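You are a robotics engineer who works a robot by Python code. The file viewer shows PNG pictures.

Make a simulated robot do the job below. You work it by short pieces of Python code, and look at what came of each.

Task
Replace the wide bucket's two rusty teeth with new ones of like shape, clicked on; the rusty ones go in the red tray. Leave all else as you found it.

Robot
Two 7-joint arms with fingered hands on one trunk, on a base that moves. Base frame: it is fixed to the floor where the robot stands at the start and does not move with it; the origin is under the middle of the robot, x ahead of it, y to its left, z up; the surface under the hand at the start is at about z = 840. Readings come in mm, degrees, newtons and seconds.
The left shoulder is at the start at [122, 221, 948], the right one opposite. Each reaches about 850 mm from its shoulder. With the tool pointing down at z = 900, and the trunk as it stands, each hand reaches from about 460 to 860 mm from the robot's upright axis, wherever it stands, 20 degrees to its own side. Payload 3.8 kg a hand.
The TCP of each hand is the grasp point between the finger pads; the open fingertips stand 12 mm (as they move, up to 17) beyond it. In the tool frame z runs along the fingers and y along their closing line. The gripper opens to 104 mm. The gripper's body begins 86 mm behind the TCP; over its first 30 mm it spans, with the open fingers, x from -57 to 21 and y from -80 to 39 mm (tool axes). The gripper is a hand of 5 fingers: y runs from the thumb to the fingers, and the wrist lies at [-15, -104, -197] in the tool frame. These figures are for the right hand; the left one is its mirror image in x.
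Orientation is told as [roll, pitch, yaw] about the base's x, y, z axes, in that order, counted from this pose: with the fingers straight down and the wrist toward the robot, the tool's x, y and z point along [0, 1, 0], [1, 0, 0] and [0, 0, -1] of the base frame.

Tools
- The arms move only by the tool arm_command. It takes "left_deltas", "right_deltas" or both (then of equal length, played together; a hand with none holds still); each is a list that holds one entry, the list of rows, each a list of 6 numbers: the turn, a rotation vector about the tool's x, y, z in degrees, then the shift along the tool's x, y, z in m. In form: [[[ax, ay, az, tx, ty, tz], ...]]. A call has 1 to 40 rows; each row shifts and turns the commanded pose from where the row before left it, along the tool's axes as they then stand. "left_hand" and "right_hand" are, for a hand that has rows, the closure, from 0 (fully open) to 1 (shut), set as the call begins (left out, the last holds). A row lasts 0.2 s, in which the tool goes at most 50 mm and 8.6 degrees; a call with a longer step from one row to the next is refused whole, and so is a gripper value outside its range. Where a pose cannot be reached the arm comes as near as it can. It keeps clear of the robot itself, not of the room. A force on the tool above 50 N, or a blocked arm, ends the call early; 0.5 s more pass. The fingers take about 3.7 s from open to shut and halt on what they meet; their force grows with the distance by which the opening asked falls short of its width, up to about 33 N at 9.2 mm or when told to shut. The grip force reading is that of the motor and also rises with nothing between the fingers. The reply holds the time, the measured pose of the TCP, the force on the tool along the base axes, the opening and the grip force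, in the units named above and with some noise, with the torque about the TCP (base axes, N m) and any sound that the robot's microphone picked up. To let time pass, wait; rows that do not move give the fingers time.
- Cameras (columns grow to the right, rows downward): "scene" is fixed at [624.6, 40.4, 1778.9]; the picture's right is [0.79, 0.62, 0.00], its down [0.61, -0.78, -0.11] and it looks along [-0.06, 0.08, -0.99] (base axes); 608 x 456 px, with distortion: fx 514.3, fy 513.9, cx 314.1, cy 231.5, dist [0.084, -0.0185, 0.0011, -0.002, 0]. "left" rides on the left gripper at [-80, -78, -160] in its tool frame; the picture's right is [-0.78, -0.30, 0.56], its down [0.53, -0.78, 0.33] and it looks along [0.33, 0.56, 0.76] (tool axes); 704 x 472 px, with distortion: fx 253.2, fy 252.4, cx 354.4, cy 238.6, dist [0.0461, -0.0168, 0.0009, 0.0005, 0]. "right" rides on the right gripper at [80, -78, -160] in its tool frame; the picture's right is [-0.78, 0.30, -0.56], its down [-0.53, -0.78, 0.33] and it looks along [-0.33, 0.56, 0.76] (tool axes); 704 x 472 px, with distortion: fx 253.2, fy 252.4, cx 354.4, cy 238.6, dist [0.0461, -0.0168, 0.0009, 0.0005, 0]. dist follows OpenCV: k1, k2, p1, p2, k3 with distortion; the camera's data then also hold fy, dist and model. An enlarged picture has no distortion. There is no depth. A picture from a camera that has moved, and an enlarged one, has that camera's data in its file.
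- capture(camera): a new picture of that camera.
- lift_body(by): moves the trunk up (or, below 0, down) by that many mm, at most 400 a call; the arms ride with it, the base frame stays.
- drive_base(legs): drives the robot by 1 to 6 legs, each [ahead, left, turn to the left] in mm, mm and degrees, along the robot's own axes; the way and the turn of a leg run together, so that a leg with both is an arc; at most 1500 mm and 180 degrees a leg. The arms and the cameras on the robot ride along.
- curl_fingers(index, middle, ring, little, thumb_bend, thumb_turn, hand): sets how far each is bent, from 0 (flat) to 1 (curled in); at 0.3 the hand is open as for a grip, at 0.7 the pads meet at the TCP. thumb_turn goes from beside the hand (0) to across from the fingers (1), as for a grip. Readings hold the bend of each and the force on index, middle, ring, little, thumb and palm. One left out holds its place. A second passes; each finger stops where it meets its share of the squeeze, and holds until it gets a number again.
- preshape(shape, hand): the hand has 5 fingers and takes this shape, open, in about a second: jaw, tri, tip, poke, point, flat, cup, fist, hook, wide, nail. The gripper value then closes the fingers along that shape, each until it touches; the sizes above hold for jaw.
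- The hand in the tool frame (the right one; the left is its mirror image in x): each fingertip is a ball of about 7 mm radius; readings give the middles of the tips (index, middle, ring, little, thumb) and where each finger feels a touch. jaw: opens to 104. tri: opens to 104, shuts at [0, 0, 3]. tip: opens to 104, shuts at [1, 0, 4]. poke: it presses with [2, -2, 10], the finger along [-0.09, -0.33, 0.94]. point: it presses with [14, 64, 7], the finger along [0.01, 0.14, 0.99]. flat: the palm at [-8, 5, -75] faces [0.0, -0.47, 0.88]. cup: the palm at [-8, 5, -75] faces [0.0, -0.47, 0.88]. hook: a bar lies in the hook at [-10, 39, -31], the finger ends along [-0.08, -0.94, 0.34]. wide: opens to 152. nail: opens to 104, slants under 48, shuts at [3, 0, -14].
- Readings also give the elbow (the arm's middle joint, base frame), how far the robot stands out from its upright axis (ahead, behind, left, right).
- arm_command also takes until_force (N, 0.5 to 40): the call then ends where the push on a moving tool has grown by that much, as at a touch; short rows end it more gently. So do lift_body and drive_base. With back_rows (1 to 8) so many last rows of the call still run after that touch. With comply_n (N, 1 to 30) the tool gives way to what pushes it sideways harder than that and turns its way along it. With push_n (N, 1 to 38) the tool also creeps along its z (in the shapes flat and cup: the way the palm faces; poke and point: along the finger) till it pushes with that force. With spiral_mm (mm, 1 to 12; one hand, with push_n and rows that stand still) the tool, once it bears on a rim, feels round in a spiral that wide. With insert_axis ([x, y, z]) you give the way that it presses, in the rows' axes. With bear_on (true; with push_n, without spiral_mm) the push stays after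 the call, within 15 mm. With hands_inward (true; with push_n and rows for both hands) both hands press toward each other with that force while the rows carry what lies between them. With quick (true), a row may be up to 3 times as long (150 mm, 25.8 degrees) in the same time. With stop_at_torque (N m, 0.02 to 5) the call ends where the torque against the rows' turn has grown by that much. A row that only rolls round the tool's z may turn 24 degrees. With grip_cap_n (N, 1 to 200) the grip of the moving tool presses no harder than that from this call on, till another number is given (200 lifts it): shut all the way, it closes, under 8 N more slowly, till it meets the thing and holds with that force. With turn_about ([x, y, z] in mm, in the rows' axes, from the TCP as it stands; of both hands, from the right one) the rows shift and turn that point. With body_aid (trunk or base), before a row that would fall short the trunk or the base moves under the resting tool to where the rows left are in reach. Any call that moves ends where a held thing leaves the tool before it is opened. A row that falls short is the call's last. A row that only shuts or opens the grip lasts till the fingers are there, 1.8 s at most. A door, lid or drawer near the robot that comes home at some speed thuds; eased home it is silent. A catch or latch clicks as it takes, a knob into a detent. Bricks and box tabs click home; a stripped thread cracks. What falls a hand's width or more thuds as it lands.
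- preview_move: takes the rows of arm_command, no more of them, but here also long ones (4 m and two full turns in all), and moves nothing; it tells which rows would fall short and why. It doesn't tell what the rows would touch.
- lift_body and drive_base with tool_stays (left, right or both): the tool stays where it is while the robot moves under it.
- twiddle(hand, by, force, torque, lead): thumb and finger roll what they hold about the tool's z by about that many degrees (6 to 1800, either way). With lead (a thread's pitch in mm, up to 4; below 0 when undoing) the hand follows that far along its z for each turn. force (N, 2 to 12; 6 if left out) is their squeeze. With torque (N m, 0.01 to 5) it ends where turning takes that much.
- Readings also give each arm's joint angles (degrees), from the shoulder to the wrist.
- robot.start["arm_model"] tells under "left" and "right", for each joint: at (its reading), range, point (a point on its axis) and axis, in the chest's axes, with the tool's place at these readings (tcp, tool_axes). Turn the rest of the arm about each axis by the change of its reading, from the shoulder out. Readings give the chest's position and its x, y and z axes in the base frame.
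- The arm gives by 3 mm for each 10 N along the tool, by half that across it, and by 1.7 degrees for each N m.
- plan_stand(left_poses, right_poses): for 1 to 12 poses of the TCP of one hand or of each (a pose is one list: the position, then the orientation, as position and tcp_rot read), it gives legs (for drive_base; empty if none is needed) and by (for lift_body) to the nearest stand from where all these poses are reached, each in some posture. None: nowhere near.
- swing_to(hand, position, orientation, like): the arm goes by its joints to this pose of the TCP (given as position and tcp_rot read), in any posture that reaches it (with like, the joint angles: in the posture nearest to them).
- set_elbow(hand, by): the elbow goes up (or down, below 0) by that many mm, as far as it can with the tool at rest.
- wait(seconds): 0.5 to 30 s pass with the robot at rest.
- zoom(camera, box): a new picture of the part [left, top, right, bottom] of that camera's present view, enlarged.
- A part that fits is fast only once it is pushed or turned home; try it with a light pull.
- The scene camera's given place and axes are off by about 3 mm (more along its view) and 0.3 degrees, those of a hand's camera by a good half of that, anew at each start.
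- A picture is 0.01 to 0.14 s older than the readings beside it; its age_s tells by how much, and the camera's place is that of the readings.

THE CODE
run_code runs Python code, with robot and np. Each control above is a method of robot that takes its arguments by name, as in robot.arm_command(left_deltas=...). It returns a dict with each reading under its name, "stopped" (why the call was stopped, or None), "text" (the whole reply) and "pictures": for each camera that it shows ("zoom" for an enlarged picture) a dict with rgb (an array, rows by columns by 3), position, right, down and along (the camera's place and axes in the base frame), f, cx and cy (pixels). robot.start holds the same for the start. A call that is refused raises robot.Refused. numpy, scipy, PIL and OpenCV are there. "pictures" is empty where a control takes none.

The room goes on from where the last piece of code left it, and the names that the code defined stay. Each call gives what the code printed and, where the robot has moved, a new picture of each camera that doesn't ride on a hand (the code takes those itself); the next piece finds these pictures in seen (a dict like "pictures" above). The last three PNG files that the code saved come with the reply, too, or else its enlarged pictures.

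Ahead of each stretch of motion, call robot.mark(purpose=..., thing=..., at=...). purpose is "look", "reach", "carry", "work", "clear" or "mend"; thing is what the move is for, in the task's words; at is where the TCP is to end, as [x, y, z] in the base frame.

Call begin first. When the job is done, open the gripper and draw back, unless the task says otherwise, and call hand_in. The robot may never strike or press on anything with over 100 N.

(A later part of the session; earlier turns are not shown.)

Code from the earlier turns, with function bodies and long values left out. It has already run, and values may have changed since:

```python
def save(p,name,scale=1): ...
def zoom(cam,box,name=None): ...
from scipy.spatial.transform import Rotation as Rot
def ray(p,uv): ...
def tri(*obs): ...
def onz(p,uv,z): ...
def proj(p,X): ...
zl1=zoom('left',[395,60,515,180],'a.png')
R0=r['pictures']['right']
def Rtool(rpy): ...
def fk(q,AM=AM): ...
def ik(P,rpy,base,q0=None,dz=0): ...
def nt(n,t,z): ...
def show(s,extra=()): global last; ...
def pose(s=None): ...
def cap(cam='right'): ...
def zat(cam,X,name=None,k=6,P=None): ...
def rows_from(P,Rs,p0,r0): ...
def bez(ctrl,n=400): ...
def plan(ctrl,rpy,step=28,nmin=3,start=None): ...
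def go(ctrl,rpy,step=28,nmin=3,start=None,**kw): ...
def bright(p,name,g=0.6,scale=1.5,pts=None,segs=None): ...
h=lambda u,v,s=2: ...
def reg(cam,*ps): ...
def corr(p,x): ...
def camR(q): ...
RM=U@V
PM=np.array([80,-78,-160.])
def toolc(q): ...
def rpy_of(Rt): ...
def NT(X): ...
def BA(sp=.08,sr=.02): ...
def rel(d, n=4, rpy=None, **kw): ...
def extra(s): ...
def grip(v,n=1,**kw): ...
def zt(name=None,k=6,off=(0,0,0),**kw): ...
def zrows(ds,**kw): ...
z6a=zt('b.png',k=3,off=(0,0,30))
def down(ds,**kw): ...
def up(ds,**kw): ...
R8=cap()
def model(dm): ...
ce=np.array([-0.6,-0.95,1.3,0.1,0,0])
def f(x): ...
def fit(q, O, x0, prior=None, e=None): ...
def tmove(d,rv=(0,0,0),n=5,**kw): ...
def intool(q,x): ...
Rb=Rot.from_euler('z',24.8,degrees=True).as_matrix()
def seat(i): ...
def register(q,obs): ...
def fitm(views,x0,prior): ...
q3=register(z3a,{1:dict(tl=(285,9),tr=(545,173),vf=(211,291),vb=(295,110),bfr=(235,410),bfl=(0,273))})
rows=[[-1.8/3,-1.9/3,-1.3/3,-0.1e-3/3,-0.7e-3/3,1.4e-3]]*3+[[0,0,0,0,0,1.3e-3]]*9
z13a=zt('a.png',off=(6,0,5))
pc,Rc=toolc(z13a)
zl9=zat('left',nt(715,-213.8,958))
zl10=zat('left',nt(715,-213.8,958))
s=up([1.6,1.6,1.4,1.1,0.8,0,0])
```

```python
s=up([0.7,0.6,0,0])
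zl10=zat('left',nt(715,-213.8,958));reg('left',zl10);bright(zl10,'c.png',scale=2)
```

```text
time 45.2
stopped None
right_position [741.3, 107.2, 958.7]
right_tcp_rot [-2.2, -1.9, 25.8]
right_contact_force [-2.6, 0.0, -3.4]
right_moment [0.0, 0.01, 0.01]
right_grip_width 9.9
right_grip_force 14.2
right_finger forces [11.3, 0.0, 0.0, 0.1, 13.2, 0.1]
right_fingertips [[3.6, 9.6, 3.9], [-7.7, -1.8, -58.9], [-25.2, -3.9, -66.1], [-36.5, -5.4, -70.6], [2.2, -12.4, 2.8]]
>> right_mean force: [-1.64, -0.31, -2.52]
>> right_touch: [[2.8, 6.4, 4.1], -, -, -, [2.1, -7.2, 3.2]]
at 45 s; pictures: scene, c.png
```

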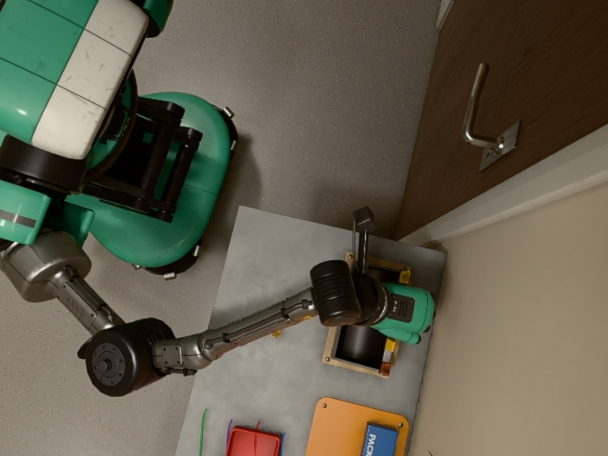

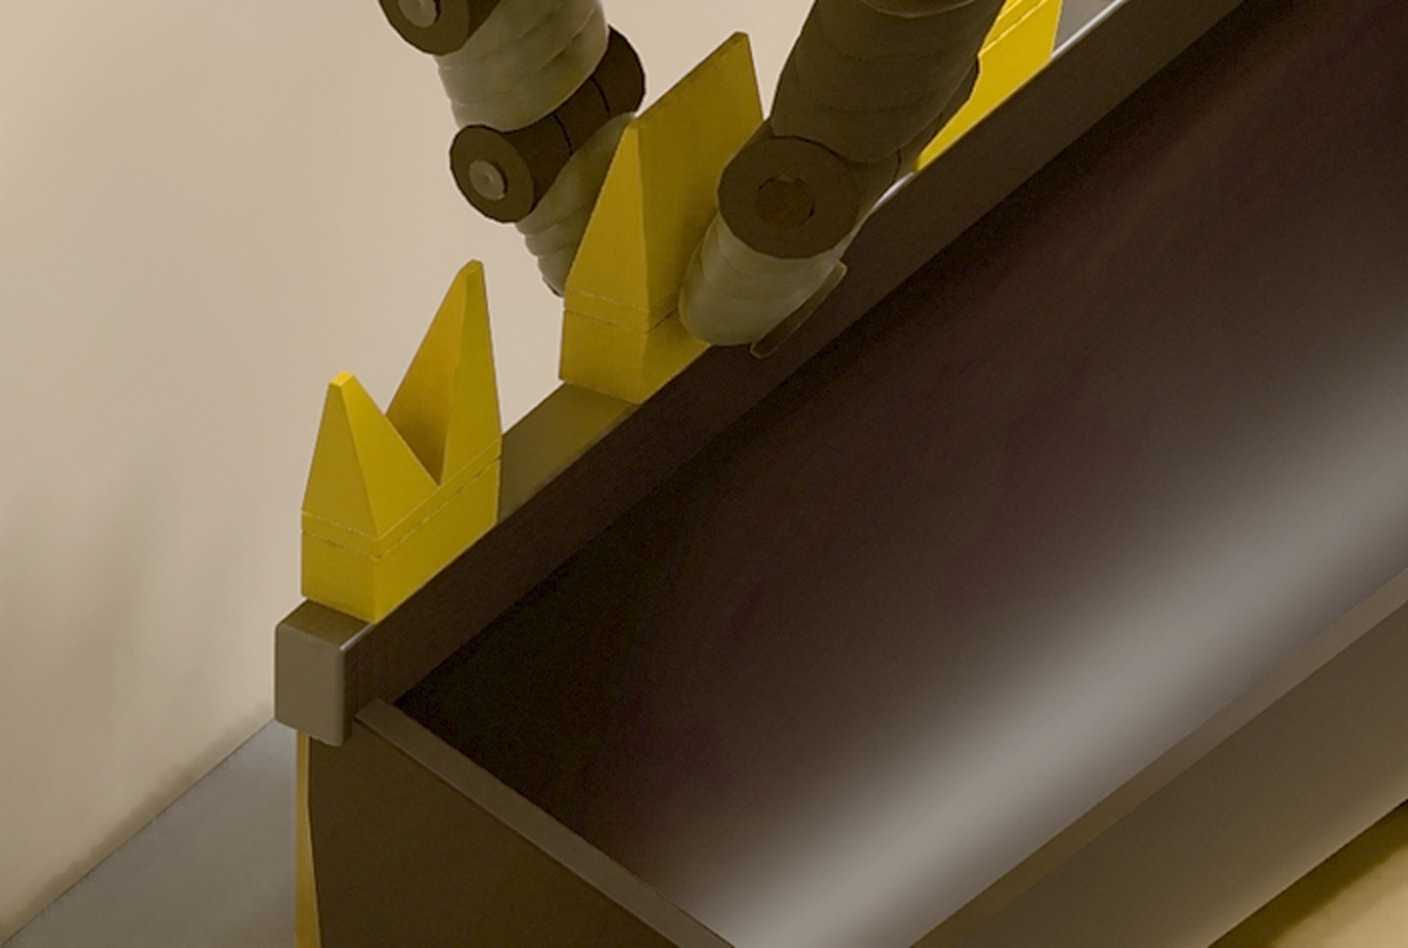

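```python
robot.mark(purpose='clear',thing='new chisel tooth',at=list(pose()[0]))
s=grip(0.70)
ft=s['right_fingertips']
assert ft[0][1]>16 and ft[4][1]<-16
robot.mark(purpose='reach',thing='rusty twin-point tooth',at=list(nt(717,-323,957.5)))
ctrl=[nt(717.3,-217,1000),nt(717.2,-270,1012),nt(717,-323,1000),nt(717,-323,958)]
rows,P=plan(ctrl,[0,0,24.8],step=15);print(np.array([NT(x) for x in P]));print(robot.preview_move(right_deltas=[rows])['text'])
s=go(ctrl,[0,0,24.8],step=15);extra(s)
z15a=zt('a.png',off=(8,0,0));pc,Rc=toolc(z15a);print(NT(pc),rpy_of(Rc),NT(pose()[0]))
R15=cap();bright(R15,'b.png',g=0.8)
```

```text
time 46.9
stopped None
right_position [742.0, 105.8, 960.7]
right_tcp_rot [-2.2, -1.9, 25.8]
right_contact_force [0.1, -0.4, 0.9]
right_moment [0.0, -0.02, 0.01]
right_grip_width 32.4
right_grip_force 0.0
right_finger forces [0.0, 0.0, 0.0, 0.0, 0.1, 0.0]
right_fingertips [[0.0, 23.1, 4.1], [-9.4, -3.8, -48.1], [-25.4, -6.9, -56.5], [-37.3, -8.1, -62.8], [-1.0, -23.6, 2.5]]
>> right_mean force: [-0.61, -0.02, -0.78]
[[ 717.2  -217.72  964.5 ]
 [ 717.23 -218.83  974.84]
 [ 717.25 -224.56  989.2 ]
 [ 717.25 -239.33 1001.12]
 [ 717.2  -260.19 1005.67]
 [ 717.14 -282.35 1005.44]
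 [ 717.07 -302.92  999.86]
 [ 717.02 -316.64  986.75]
 [ 717.   -321.8   972.15]
 [ 717.   -322.92  961.8 ]
 [ 717.   -323.    958.  ]]
every row is in reach
right fingertips at the last pose, as now bent (base frame): [[807.0, 20.0, 953.0], [787.0, 0.0, 1005.0], [791.0, -15.0, 1013.0], [795.0, -27.0, 1020.0], [765.0, 0.0, 954.0]]
time 49.4
stopped None
right_position [786.0, 10.0, 958.0]
right_tcp_rot [0.2, -0.4, 25.2]
right_contact_force [0.1, 0.7, 0.3]
right_moment [-0.02, -0.02, 0.01]
right_grip_width 32.4
right_grip_force 0.0
right_finger forces [0.1, 0.1, 0.0, 0.1, 0.1, 0.0]
right_fingertips [[0.0, 23.1, 4.1], [-9.0, -4.0, -46.6], [-25.4, -6.9, -56.5], [-35.8, -7.6, -62.6], [-0.4, -23.1, 2.7]]
[ 716.99 -321.74  958.7 ] [ 0.1  -0.32 25.12] [ 716.58 -323.11  958.  ]
at 49 s; pictures: scene, a.png, b.png
```

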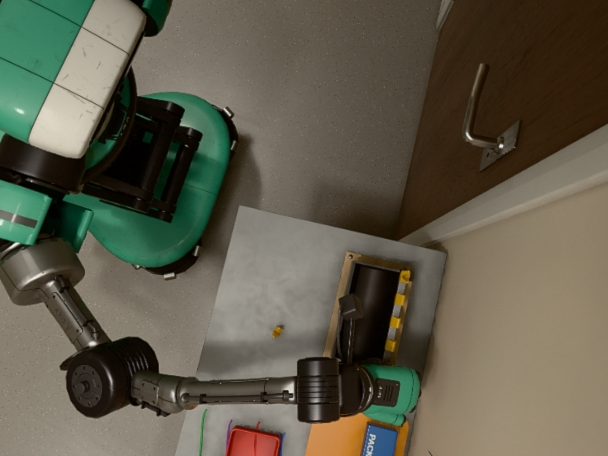

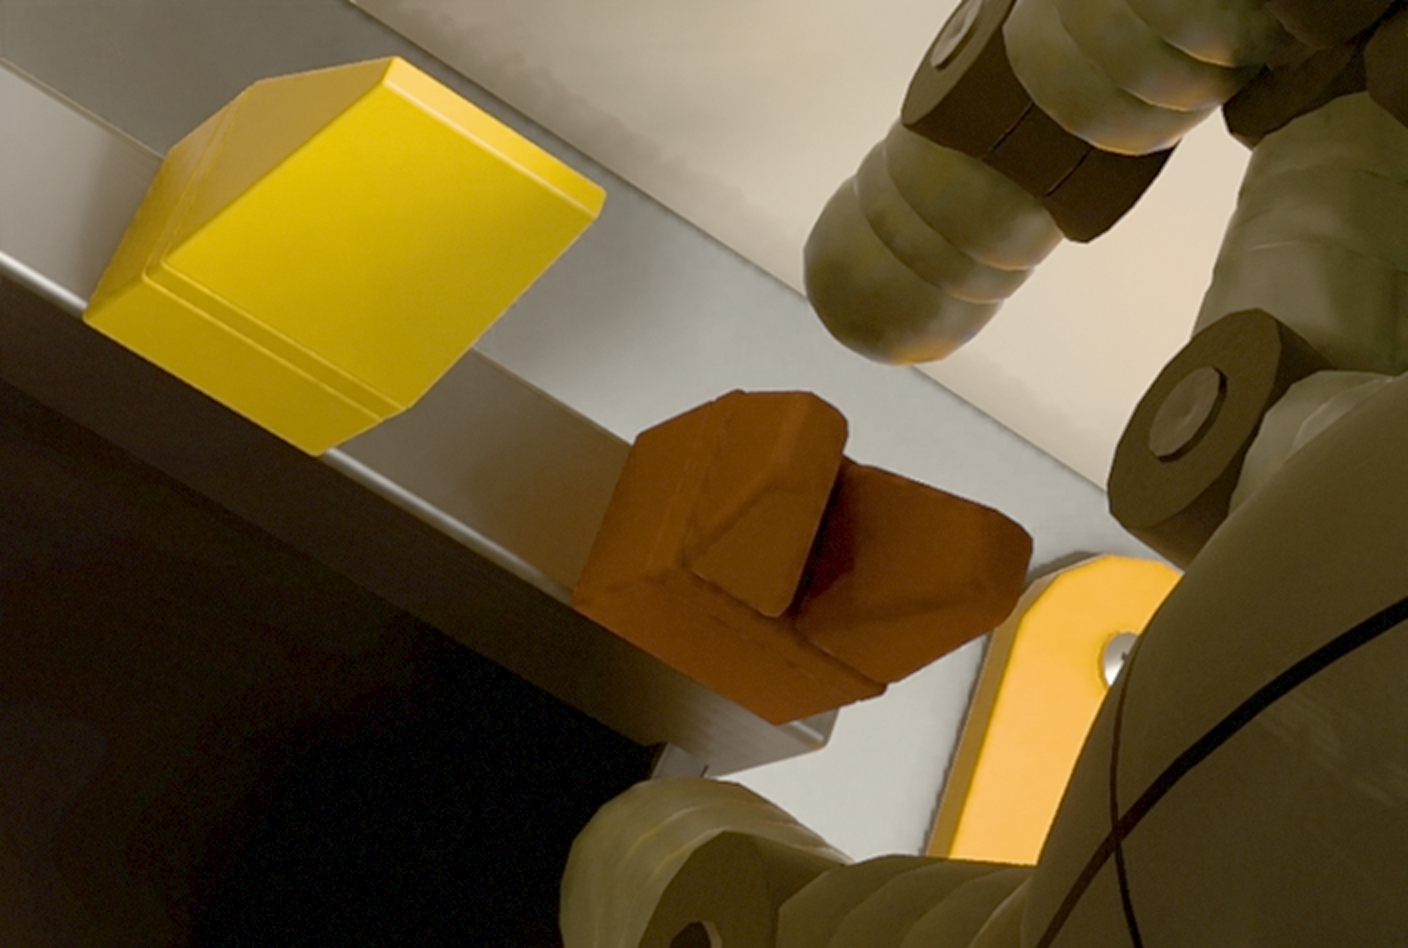

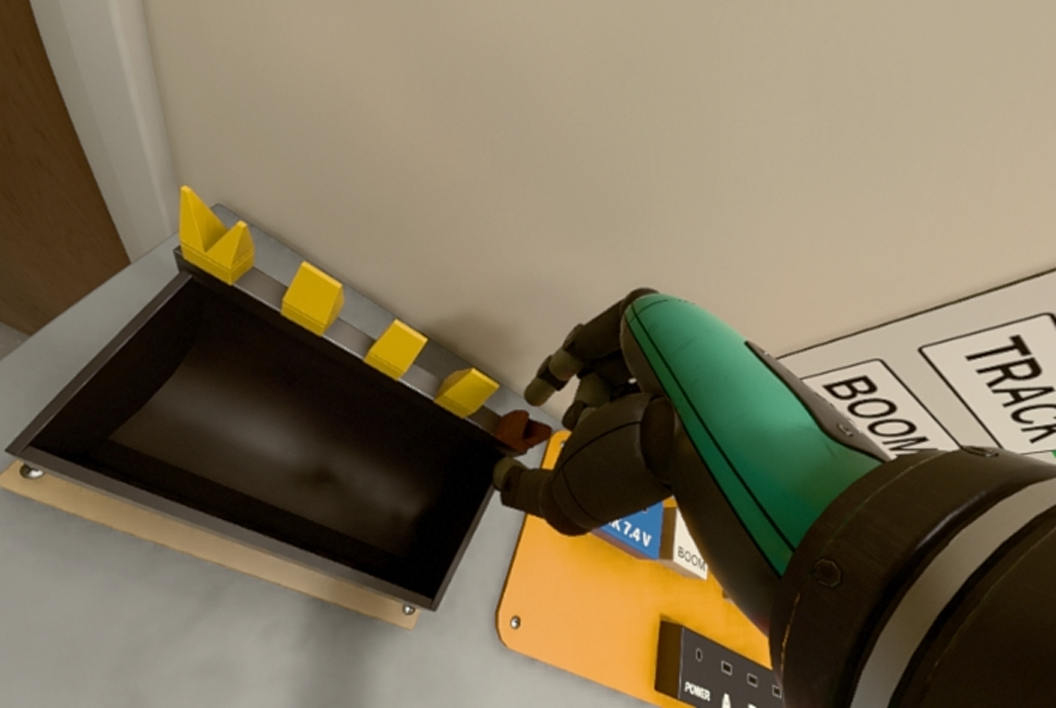

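```python
O15=dict(rbl=(395,55),rfl=(384,85),rbr=(607,192),rfr=(598,219),sbl=(255,82),sfl=(165,263),sfr=(408,408),gfl=(146,274),gfr=(385,420),bbl=(168,151),bfl=(82,320),bfr=(317,458))
O15r=dict(bfl=(571,607),bfr=(776,725),bbl=(636,437),sbl=(735,389),sfr=(886,692))
q15=register(z15a,{4:O15})
x_,e=fitm([(q15,O15r)],np.r_[seat(5),0,0,0],[9,9,.05,.1,.1,9]);print('old tooth',Rb.T@(x_[:3]-seat(5)),x_[3:],e)
def toolreg(q):
    Rc_=camR(q)@Rot.from_rotvec(np.radians(-ce[3:])).as_matrix();Rt=Rc_@RM.T
    return q['position']-Rc_@ce[:3]-Rt@PM,Rt
for q,i in ((q3,2),(q15,5)):
    p_,R_=toolreg(q);print(NT(p_),R_.T@(seat(i)-p_))
```

```text
reg [-0.13  0.58  1.43 -0.01 -0.    0.03] 0.8015537372031477
old tooth [-0.11 -0.04 -0.  ] [-0.03 -0.    0.81] 0.5809365079723994
[ 718.09 -213.25  956.29] [-0.29  0.48 11.29]
[ 717.28 -322.41  957.33] [ 0.89  0.88 12.34]
at 49 s; pictures: none, as the robot has not moved
```

```python
s=grip(1.0,grip_cap_n=24)
G5=pose()[0].copy()
robot.mark(purpose='work',thing='rusty twin-point tooth',at=list(G5+[0,0,22]))
s=up([1.5]*6+[2,3,4,4],until_force=25)
z16a=zt('a.png',off=(8,0,10))
```

```text
time 51.1
stopped None
right_position [786.7, 10.8, 956.2]
right_tcp_rot [0.2, -0.4, 25.1]
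right_contact_force [0.9, 0.5, 0.3]
right_moment [0.02, -0.01, 0.0]
right_grip_width 8.1
right_grip_force 23.6
right_finger forces [23.1, 0.0, 0.1, 0.0, 23.2, 0.1]
right_fingertips [[1.5, 8.4, 3.5], [-9.6, -4.2, -52.2], [-24.2, -7.1, -60.3], [-37.3, -6.3, -65.8], [-0.3, -12.1, 2.7]]
>> right_mean force: [0.08, -0.13, 0.02]
>> right_touch: [[0.7, 5.9, 4.0], -, -, -, [0.0, -7.5, 2.0]]
time 53.5
stopped None
right_position [785.6, 10.5, 979.8]
right_tcp_rot [0.0, 0.0, 25.2]
right_contact_force [-0.4, 0.2, -0.4]
right_moment [0.03, 0.01, 0.0]
right_grip_width 7.6
right_grip_force 23.5
right_finger forces [23.0, 0.0, 0.0, 0.0, 22.9, 0.1]
right_fingertips [[1.5, 8.4, 3.5], [-8.0, -1.4, -58.6], [-25.3, -5.3, -65.2], [-37.3, -6.1, -70.6], [-0.3, -12.1, 2.7]]
>> right_touch: [[0.8, 6.8, 3.7], -, -, -, [0.3, -7.1, 1.8]]
>> heard: pop
at 53 s; pictures: scene, a.png
```

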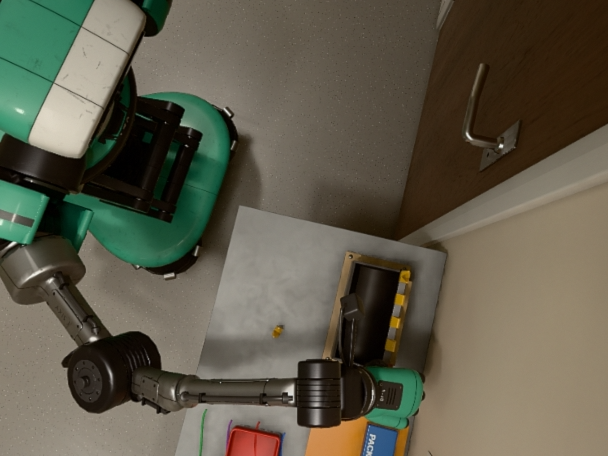

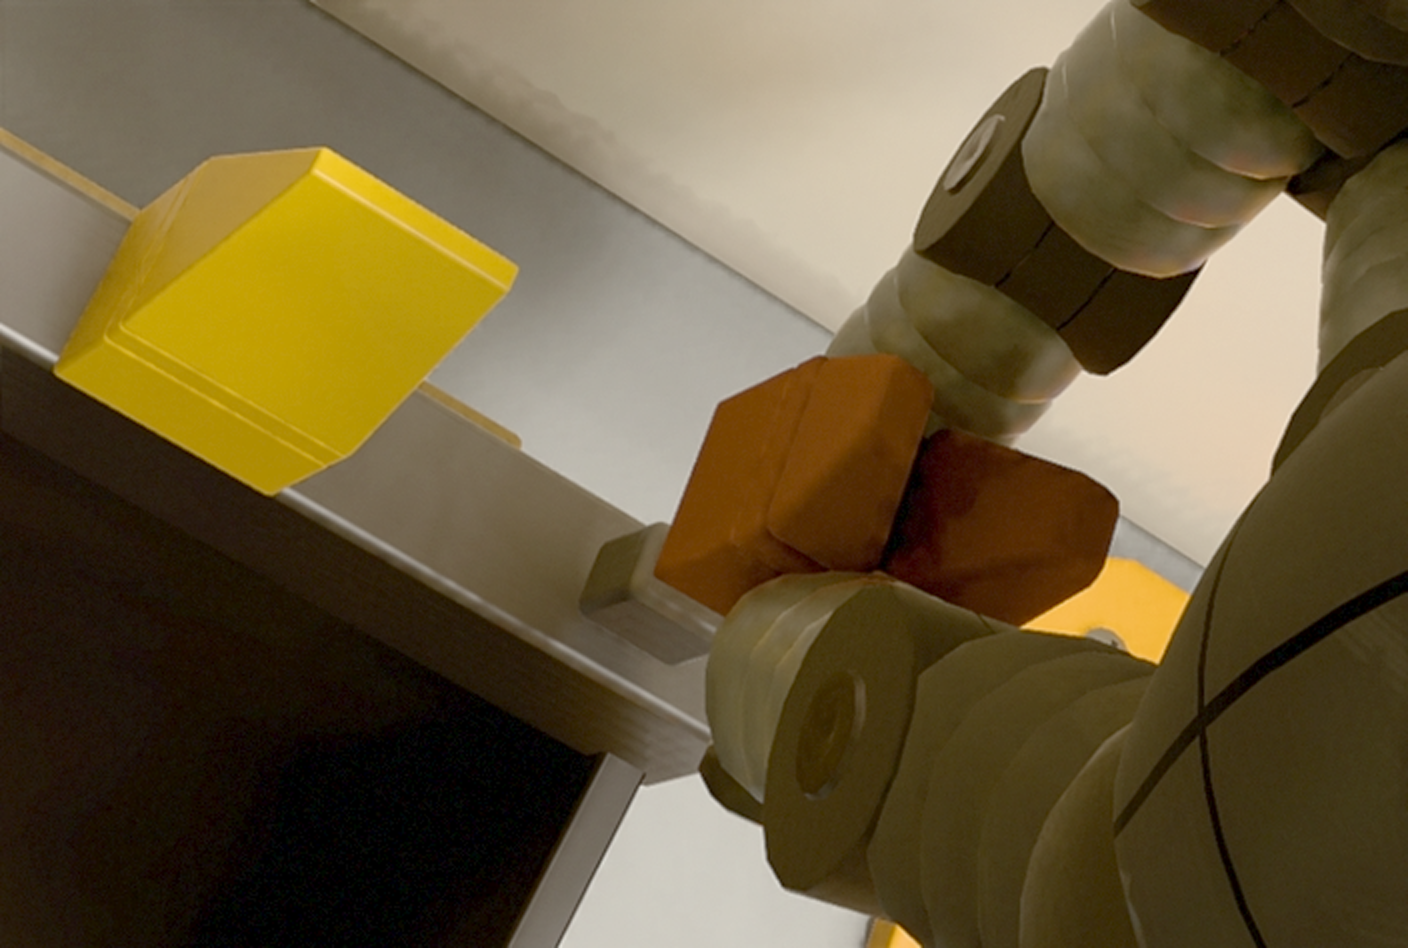

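```python
print([NT(onz(z6a,h(*uv),843)) for uv in [(120,285),(400,345),(565,380)]])
robot.mark(purpose='carry',thing='rusty twin-point tooth',at=list(nt(537,-526,857)))
ctrl=[nt(705,-338,995),nt(610,-450,975),nt(539,-524,930),nt(537,-526,880)]
s=go(ctrl,[0,0,16],step=24,grip_cap_n=14,right_hand=1.0);extra(s)
z17a=zt('a.png',k=3,off=(0,0,20));print(NT(toolc(z17a)[0]),NT(pose()[0]))
```

```text
[array([ 538.94, -485.83,  843.  ]), array([ 546.01, -522.01,  843.  ]), array([ 550.87, -546.6 ,  843.  ])]
time 56.5
stopped None
right_position [707.3, -247.7, 878.7]
right_tcp_rot [0.1, 0.0, 15.8]
right_contact_force [0.8, 0.1, -0.1]
right_moment [-0.01, -0.01, 0.01]
right_grip_width 7.9
right_grip_force 13.5
right_finger forces [13.7, 0.1, 0.0, 0.1, 13.8, 0.0]
right_fingertips [[1.4, 9.8, 4.1], [-8.0, -1.4, -58.6], [-25.3, -5.3, -65.2], [-37.3, -6.1, -70.6], [-0.3, -12.1, 2.7]]
>> right_touch: [[1.9, 4.7, 4.4], -, -, -, [-0.3, -7.1, 2.7]]
[ 536.53 -524.04  878.45] [ 536.35 -523.41  878.7 ]
at 57 s; pictures: scene, a.png
```

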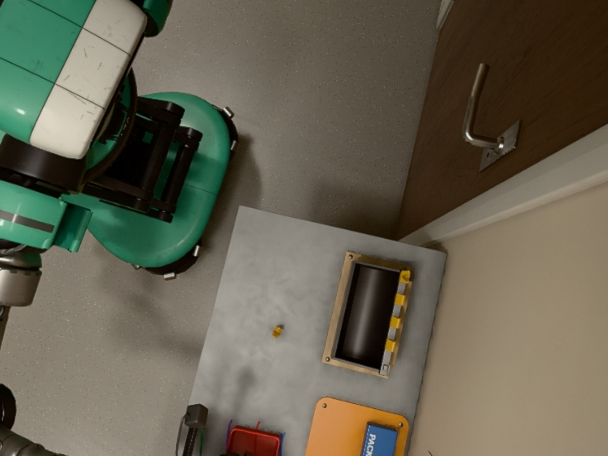

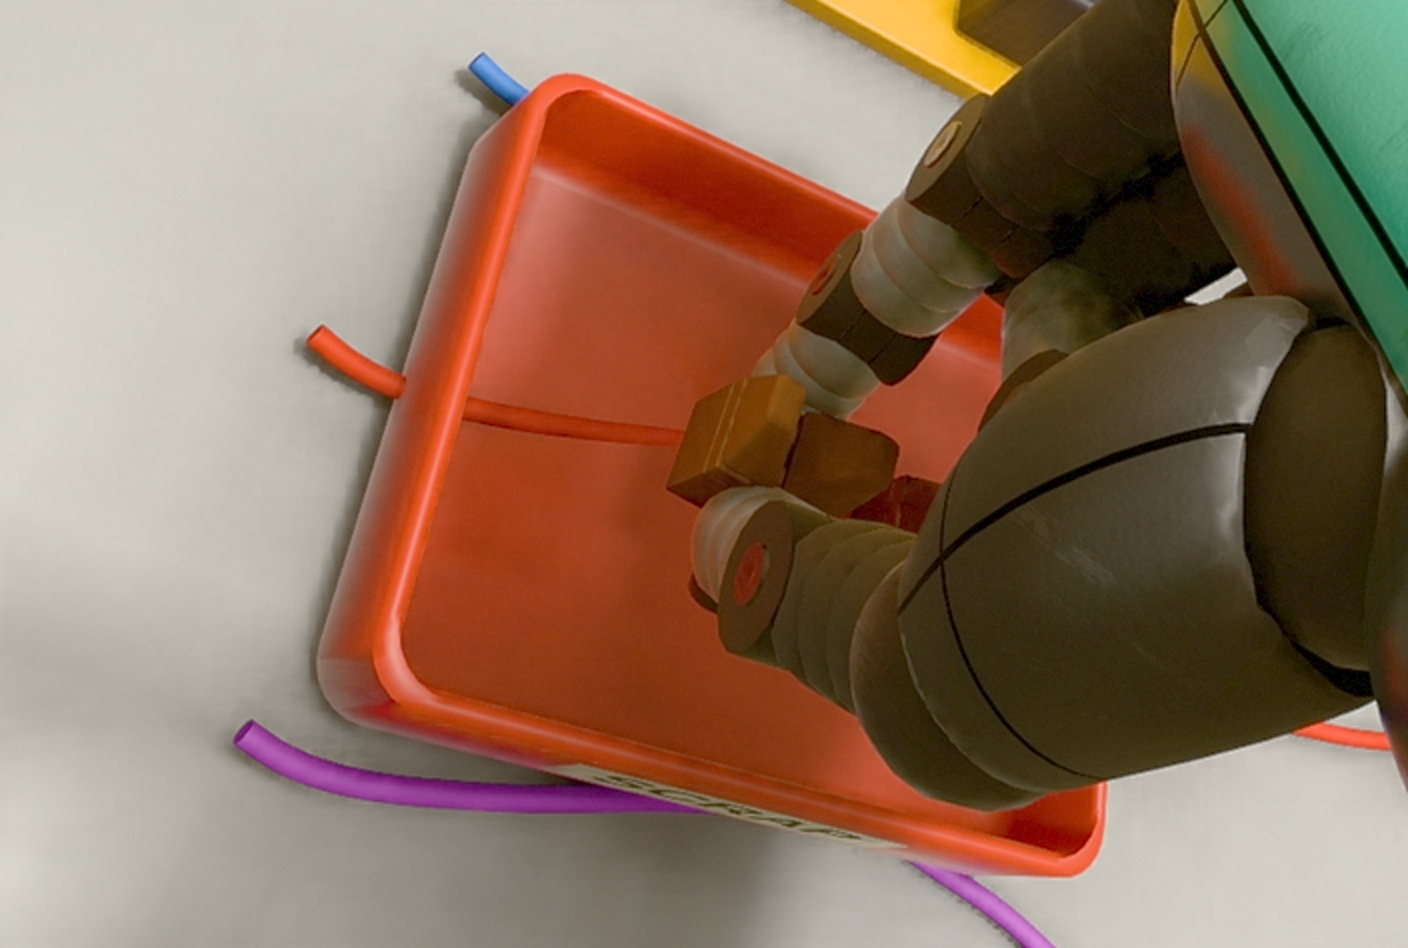

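```python
s=tmove((-1,1.5,21),n=5,until_force=2)
robot.mark(purpose='clear',thing='rusty twin-point tooth',at=list(pose()[0]))
if s['stopped'] or s['right_position'][2]<857.3:
    s=up([0.5,0.5,0.5,0.5,0,0,0],right_hand=0.78)
else:
    s=grip(0.78)
z18a=zt('a.png',k=3,off=(0,0,20));print(NT(pose()[0]))
```

```text
time 57.9
stopped None
right_position [710.1, -249.7, 857.5]
right_tcp_rot [0.1, 0.1, 15.8]
right_contact_force [-0.1, 1.2, 0.0]
right_moment [-0.02, 0.01, 0.03]
right_grip_width 7.9
right_grip_force 13.9
right_finger forces [13.6, 0.0, 0.1, 0.0, 13.6, 0.1]
right_fingertips [[1.4, 9.8, 4.1], [-8.0, -1.4, -58.6], [-25.3, -5.3, -65.2], [-37.3, -6.1, -70.6], [-0.3, -12.1, 2.7]]
>> right_touch: [[0.3, 5.5, 3.9], -, -, -, [1.7, -7.1, 2.4]]
time 59.4
stopped None
right_position [710.0, -249.8, 857.8]
right_tcp_rot [0.1, 0.1, 15.8]
right_contact_force [0.1, 0.4, 0.4]
right_moment [-0.04, 0.03, -0.02]
right_grip_width 21.9
right_grip_force 0.1
right_finger forces [0.0, 0.0, 0.1, 0.1, 0.0, 0.1]
right_fingertips [[-0.1, 18.3, 4.0], [-7.8, -5.2, -49.2], [-24.6, -6.5, -56.5], [-37.0, -7.9, -63.2], [-0.4, -19.7, 3.3]]
>> right_mean force: [-0.04, 0.03, 0.0]
[ 537.91 -526.45  857.8 ]
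at 59 s; pictures: scene, a.png
```

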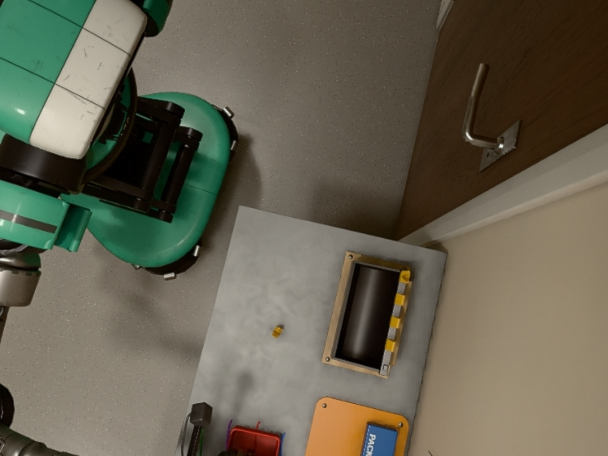

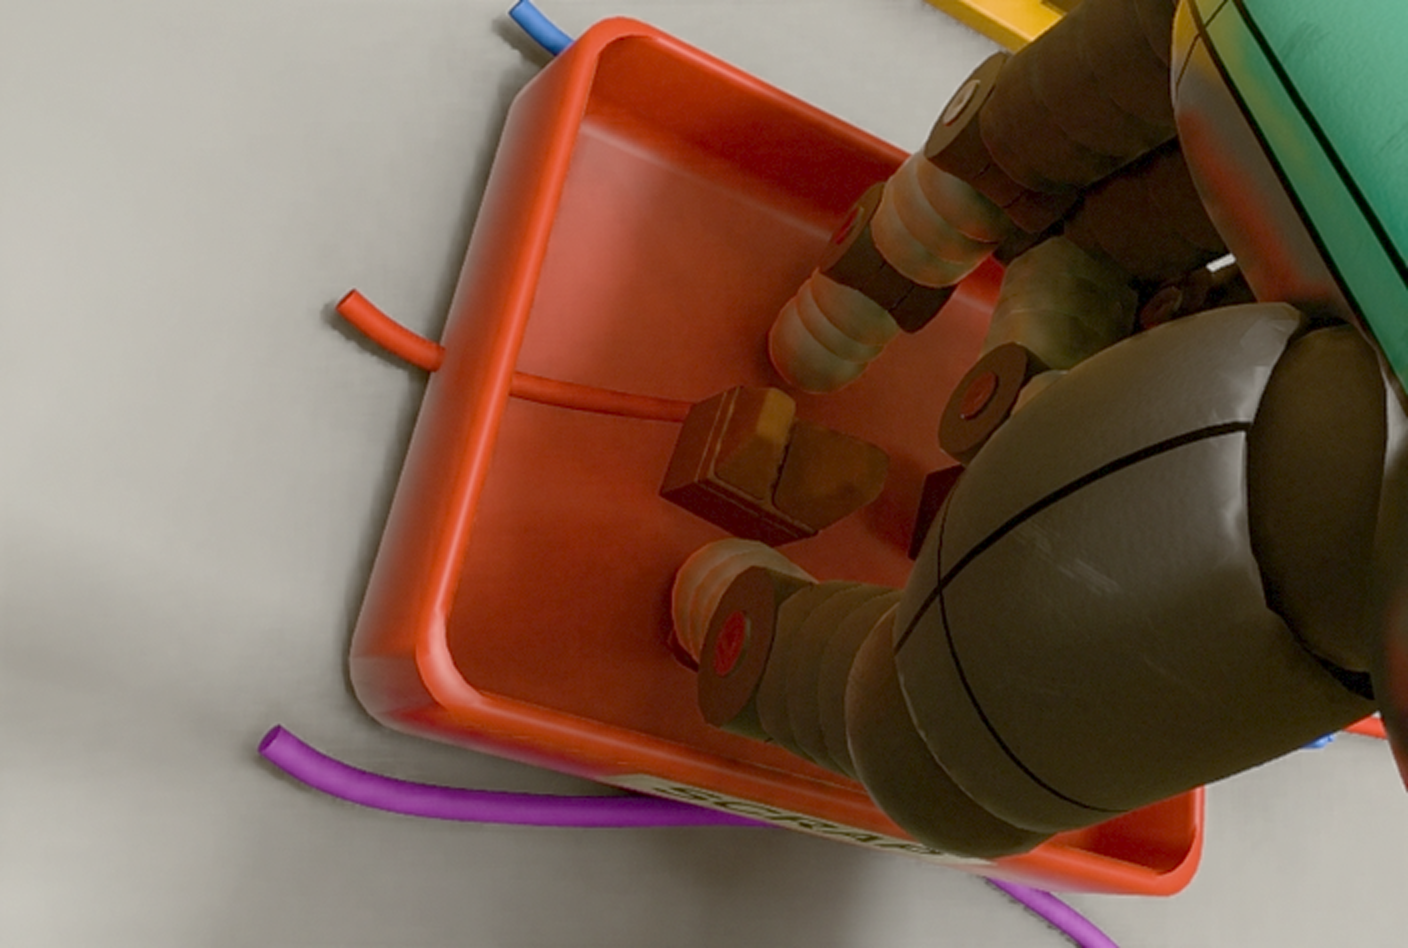

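```python
X,e=tri((zl1,(577,170)),(R0,h(366,210,1.5)),(R8,h(505,236,1.5)));print('bucket front right rim corner',NT(X),e)
assert NT(X)[0]>608
p0=pose()[0];A=np.array([618.6,-59.8,0])
robot.mark(purpose='reach',thing='new twin-point tooth',at=[618.6,-59.8,853.5])
s=go([p0+[0,0,48],p0+[-8,20,70],A+[8,-18,928],A+[0,0,886]],[0,0,7.3],step=24,right_hand=0.73);extra(s)
z19a=zt('a.png',off=(0,0,20),g=0.7);pc,Rc=toolc(z19a);print(pc,rpy_of(Rc))
R19=cap();bright(R19,'b.png',g=0.8)
```

```text
bucket front right rim corner [ 631.34 -328.58  916.48] [0.47, 1.76, 1.87]
time 62.3
stopped None
right_position [619.4, -58.3, 887.4]
right_tcp_rot [0.0, -0.1, 7.4]
right_contact_force [0.1, -0.1, 0.0]
right_moment [-0.02, 0.0, -0.02]
right_grip_width 27.8
right_grip_force 0.0
right_finger forces [0.0, 0.1, 0.0, 0.0, 0.0, 0.0]
right_fingertips [[-0.1, 21.0, 4.0], [-9.6, -4.2, -47.7], [-25.2, -6.6, -55.2], [-36.6, -8.2, -62.3], [0.3, -22.4, 2.6]]
[619.93 -57.46 886.86] [-0.   -0.04  7.28]
at 62 s; pictures: scene, a.png, b.png
```

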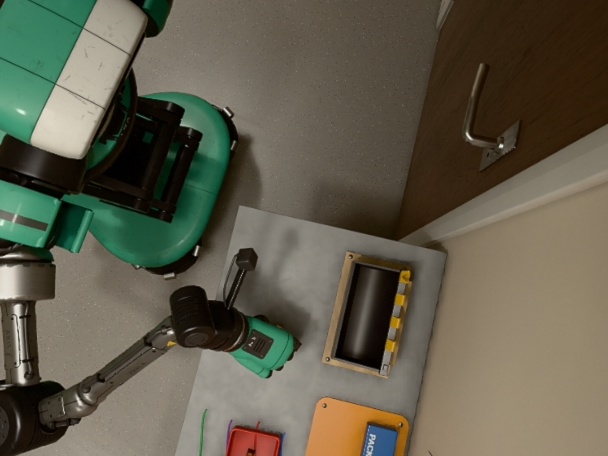

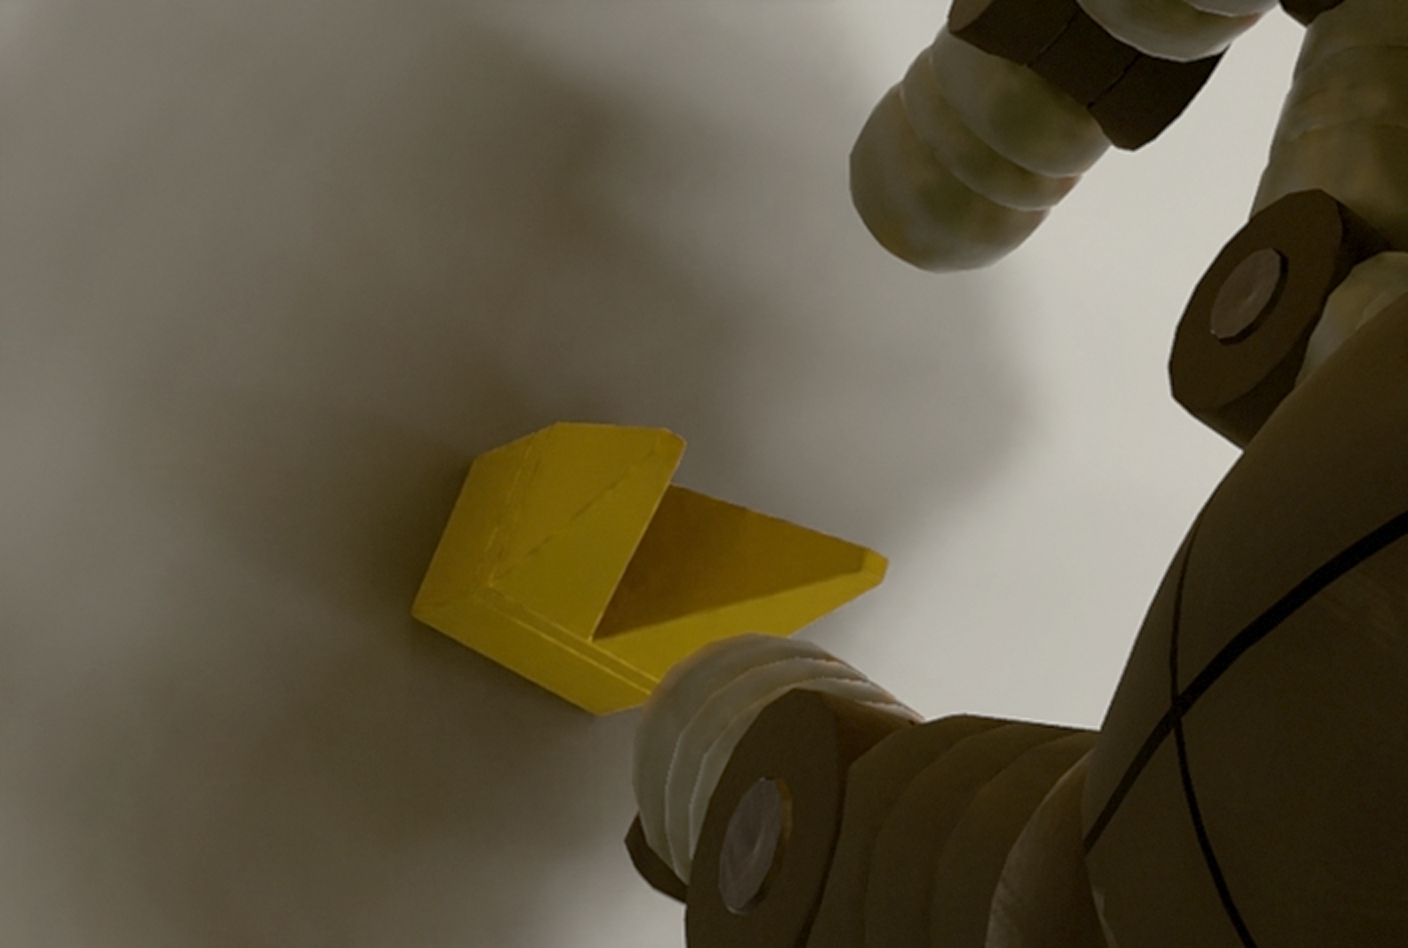

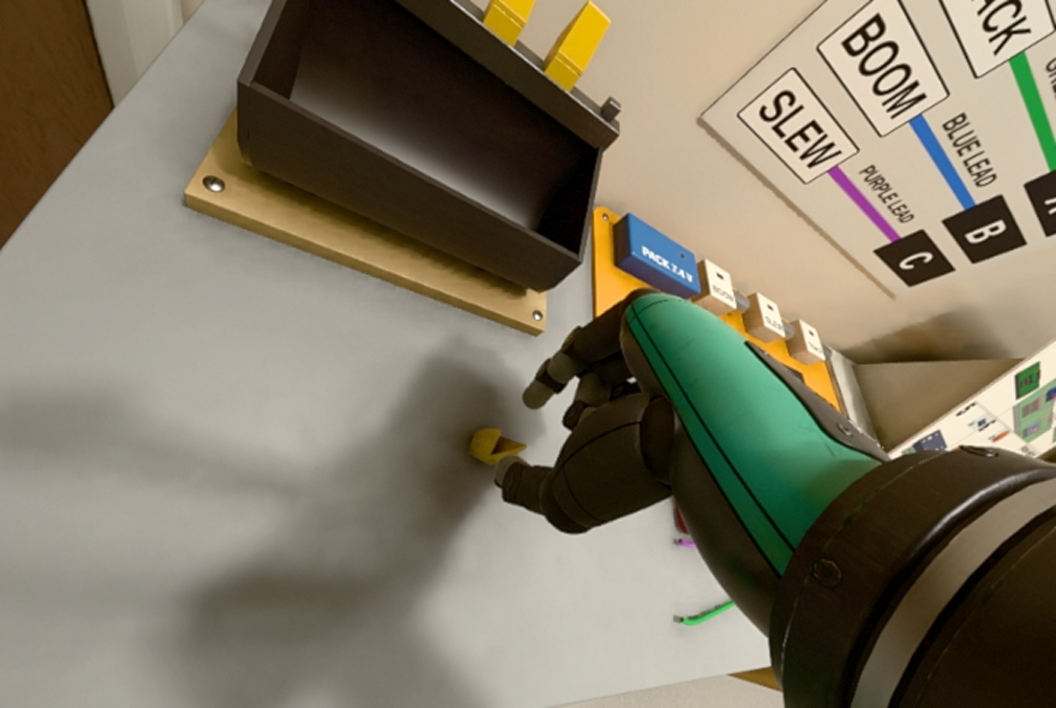

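```python
O19=dict(tl=(671,443),tr=(875,567),vf=(591,641),bfl=(411,614),bfr=(597,716),bbl=(474,459),sbl=(557,421),sfl=(492,584))
print(fit(z19a,O19,[618.6,-58.8,840.4,0,0,7.3]))
xa,e=fit(z19a,O19,[618.6,-58.8,840.4,0,0,7.3],[9,9,.5,.1,.1,9]);d,rv=intool(z19a,xa);print(xa,e,d,rv)
assert e<1.5 and abs(d[0])<5 and abs(d[1])<5
s=tmove(d-np.array([0.6,0.2,13.1]),n=6,until_force=3)
z20a=zt('a.png',g=0.7);pc,Rc=toolc(z20a);print(pc,rpy_of(Rc))
```

```text
(array([618.7 , -58.82, 840.21,   0.  ,   0.32,   7.1 ]), 0.5749553784737895)
[618.67 -58.72 840.46  -0.01   0.05   7.2 ] 0.6307047337331463 [-1.09 -1.44 46.39] [ 0.09 -0.01  0.08]
time 64.5
stopped None
right_position [617.2, -60.1, 852.1]
right_tcp_rot [0.0, -0.1, 7.4]
right_contact_force [0.7, 0.2, -0.7]
right_moment [0.0, -0.05, -0.01]
right_grip_width 27.8
right_grip_force 0.0
right_finger forces [0.2, 0.0, 0.1, 0.0, 0.0, 0.0]
right_fingertips [[-0.1, 21.0, 4.0], [-9.6, -4.2, -47.7], [-25.2, -6.6, -55.2], [-36.6, -8.2, -62.3], [0.3, -22.4, 2.6]]
[617.1  -58.72 852.45] [ 0.11 -0.08  7.28]
at 65 s; pictures: scene, a.png
```

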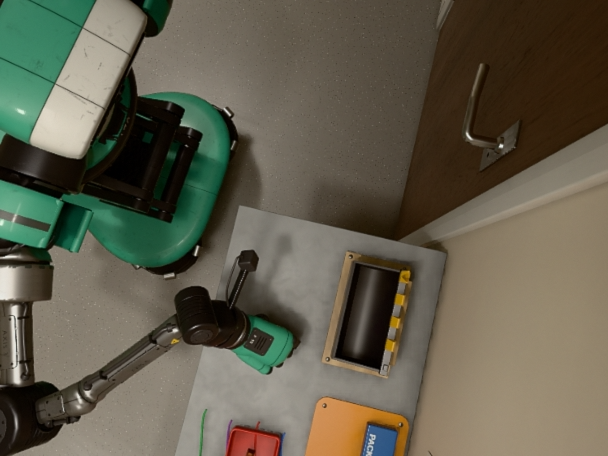

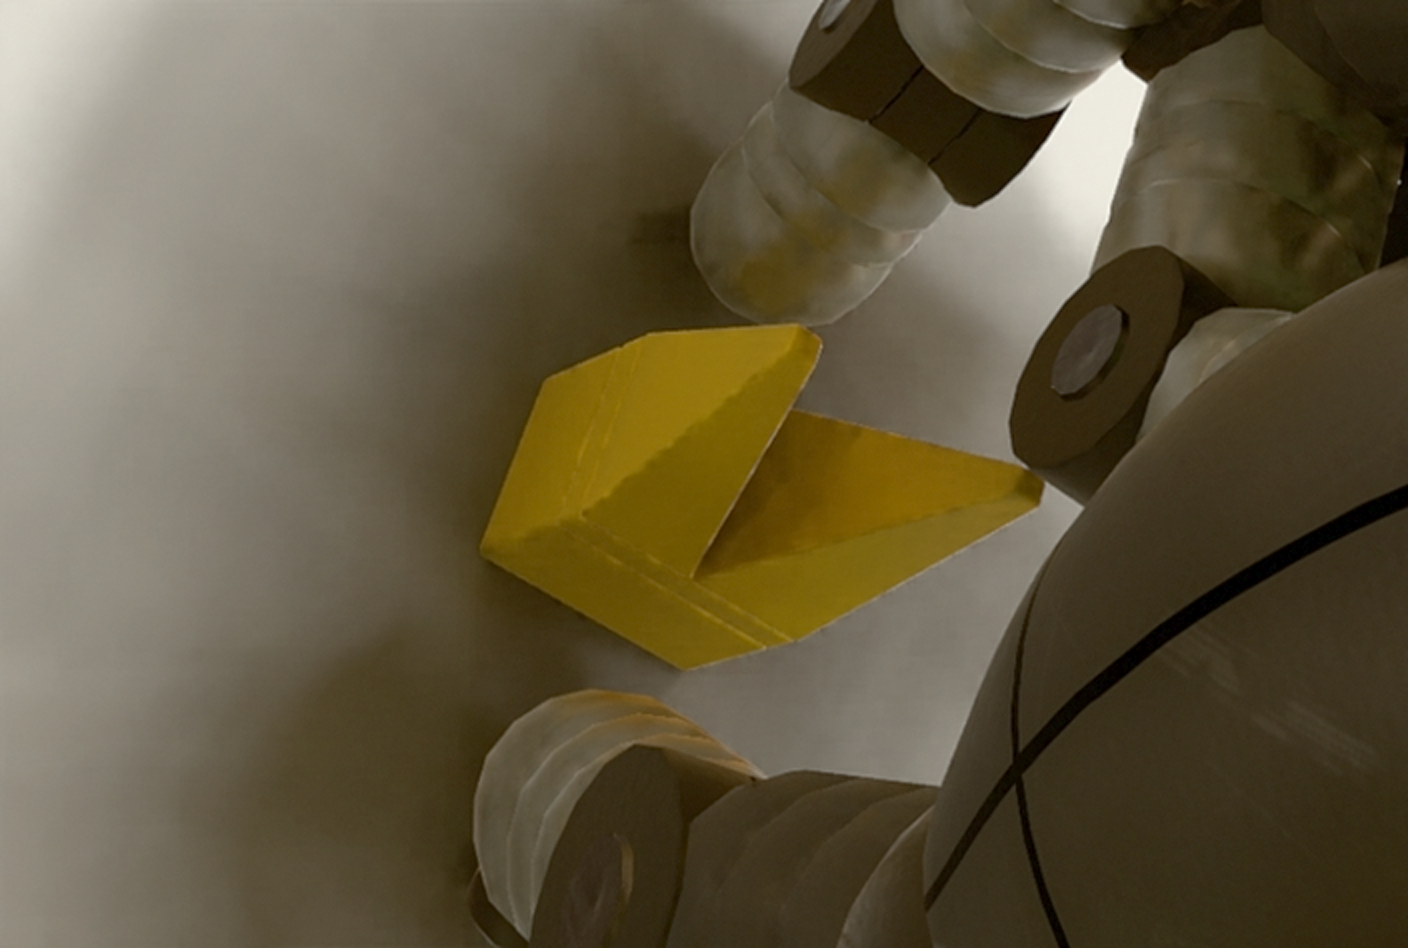

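```python
O20=dict(tl=(806,344),tr=(1028,486),vf=(692,578),bfl=(479,552),bfr=(686,671),bbl=(545,380),sbl=(649,333),sfl=(581,515),sfr=(798,641),gfr=(767,650),gbl=(620,347))
x20,e=fit(z20a,O20,xa,[9,9,.5,.1,.1,9]);print(e,intool(z20a,x20))
rows=[[0,0,0,0,0.5e-3,-0.4e-3]]*2+[[0]*6]*7
s=robot.arm_command(right_deltas=[rows],right_hand=1.0,grip_cap_n=14);show(s);extra(s)
z21a=zt('a.png',g=0.7)
if s['right_finger forces'][0]>8 and s['right_finger forces'][4]>8 and s['right_grip_width']>5:
    robot.mark(purpose='carry',thing='new twin-point tooth',at=list(nt(717,-323,959)))
    s=up([2,4,6,8,8,8,6,3])
    z22a=zt('b.png',g=0.7)
```

```text
0.5880351603770306 (array([ 0.17,  0.63, 12.09]), array([ 0.11, -0.17, -0.06]))
time 67.3
stopped None
right_position [618.3, -59.5, 854.1]
right_tcp_rot [0.0, -0.1, 7.4]
right_contact_force [-0.7, 0.2, -0.9]
right_moment [0.01, 0.0, -0.03]
right_grip_width 3.7
right_grip_force 14.5
right_finger forces [13.8, 0.0, 0.0, 0.0, 13.7, 0.0]
right_fingertips [[2.1, 7.4, 3.1], [-8.5, -2.7, -58.9], [-25.3, -4.9, -65.6], [-36.9, -7.1, -69.9], [-9.1, -10.9, 1.3]]
>> right_mean force: [-0.02, -0.12, -0.05]
>> right_touch: [[-0.4, 3.7, 4.7], -, -, -, [-6.1, -7.0, 2.0]]
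at 67 s; pictures: scene, a.png
```

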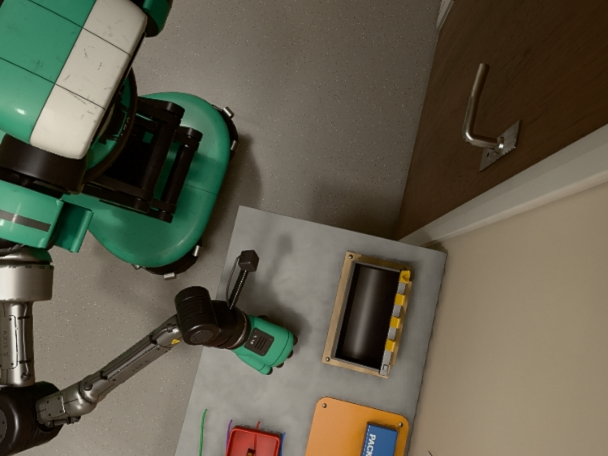

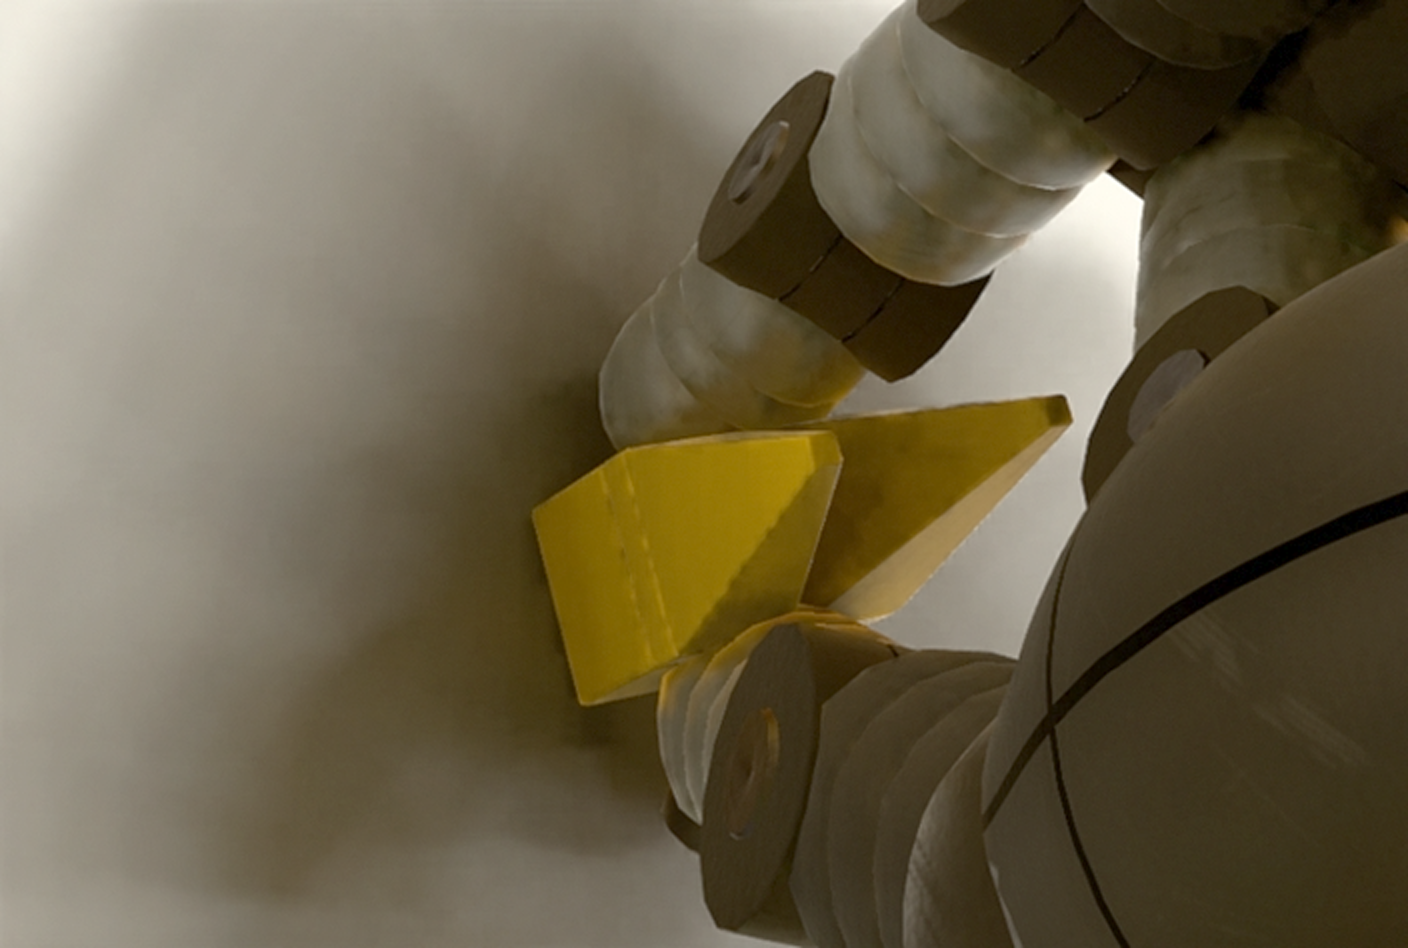

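```python
s=grip(1.0,n=7,grip_cap_n=9)
z21b=zt('a.png',g=0.7)
```

```text
time 68.8
stopped None
right_position [618.3, -59.6, 854.1]
right_tcp_rot [0.0, -0.1, 7.4]
right_contact_force [0.3, -0.3, -0.1]
right_moment [-0.01, 0.01, 0.0]
right_grip_width 4.1
right_grip_force 9.2
right_finger forces [9.9, 0.0, 0.0, 0.0, 9.9, 0.1]
right_fingertips [[2.1, 5.3, 4.2], [-8.5, -2.7, -58.9], [-25.4, -3.9, -64.8], [-36.9, -7.1, -69.9], [-12.1, -11.5, 1.2]]
>> right_mean force: [-0.21, -0.01, 0.26]
>> right_touch: [[-1.3, 2.7, 3.2], -, -, -, [-7.5, -9.4, 1.3]]
at 69 s; pictures: scene, a.png
```

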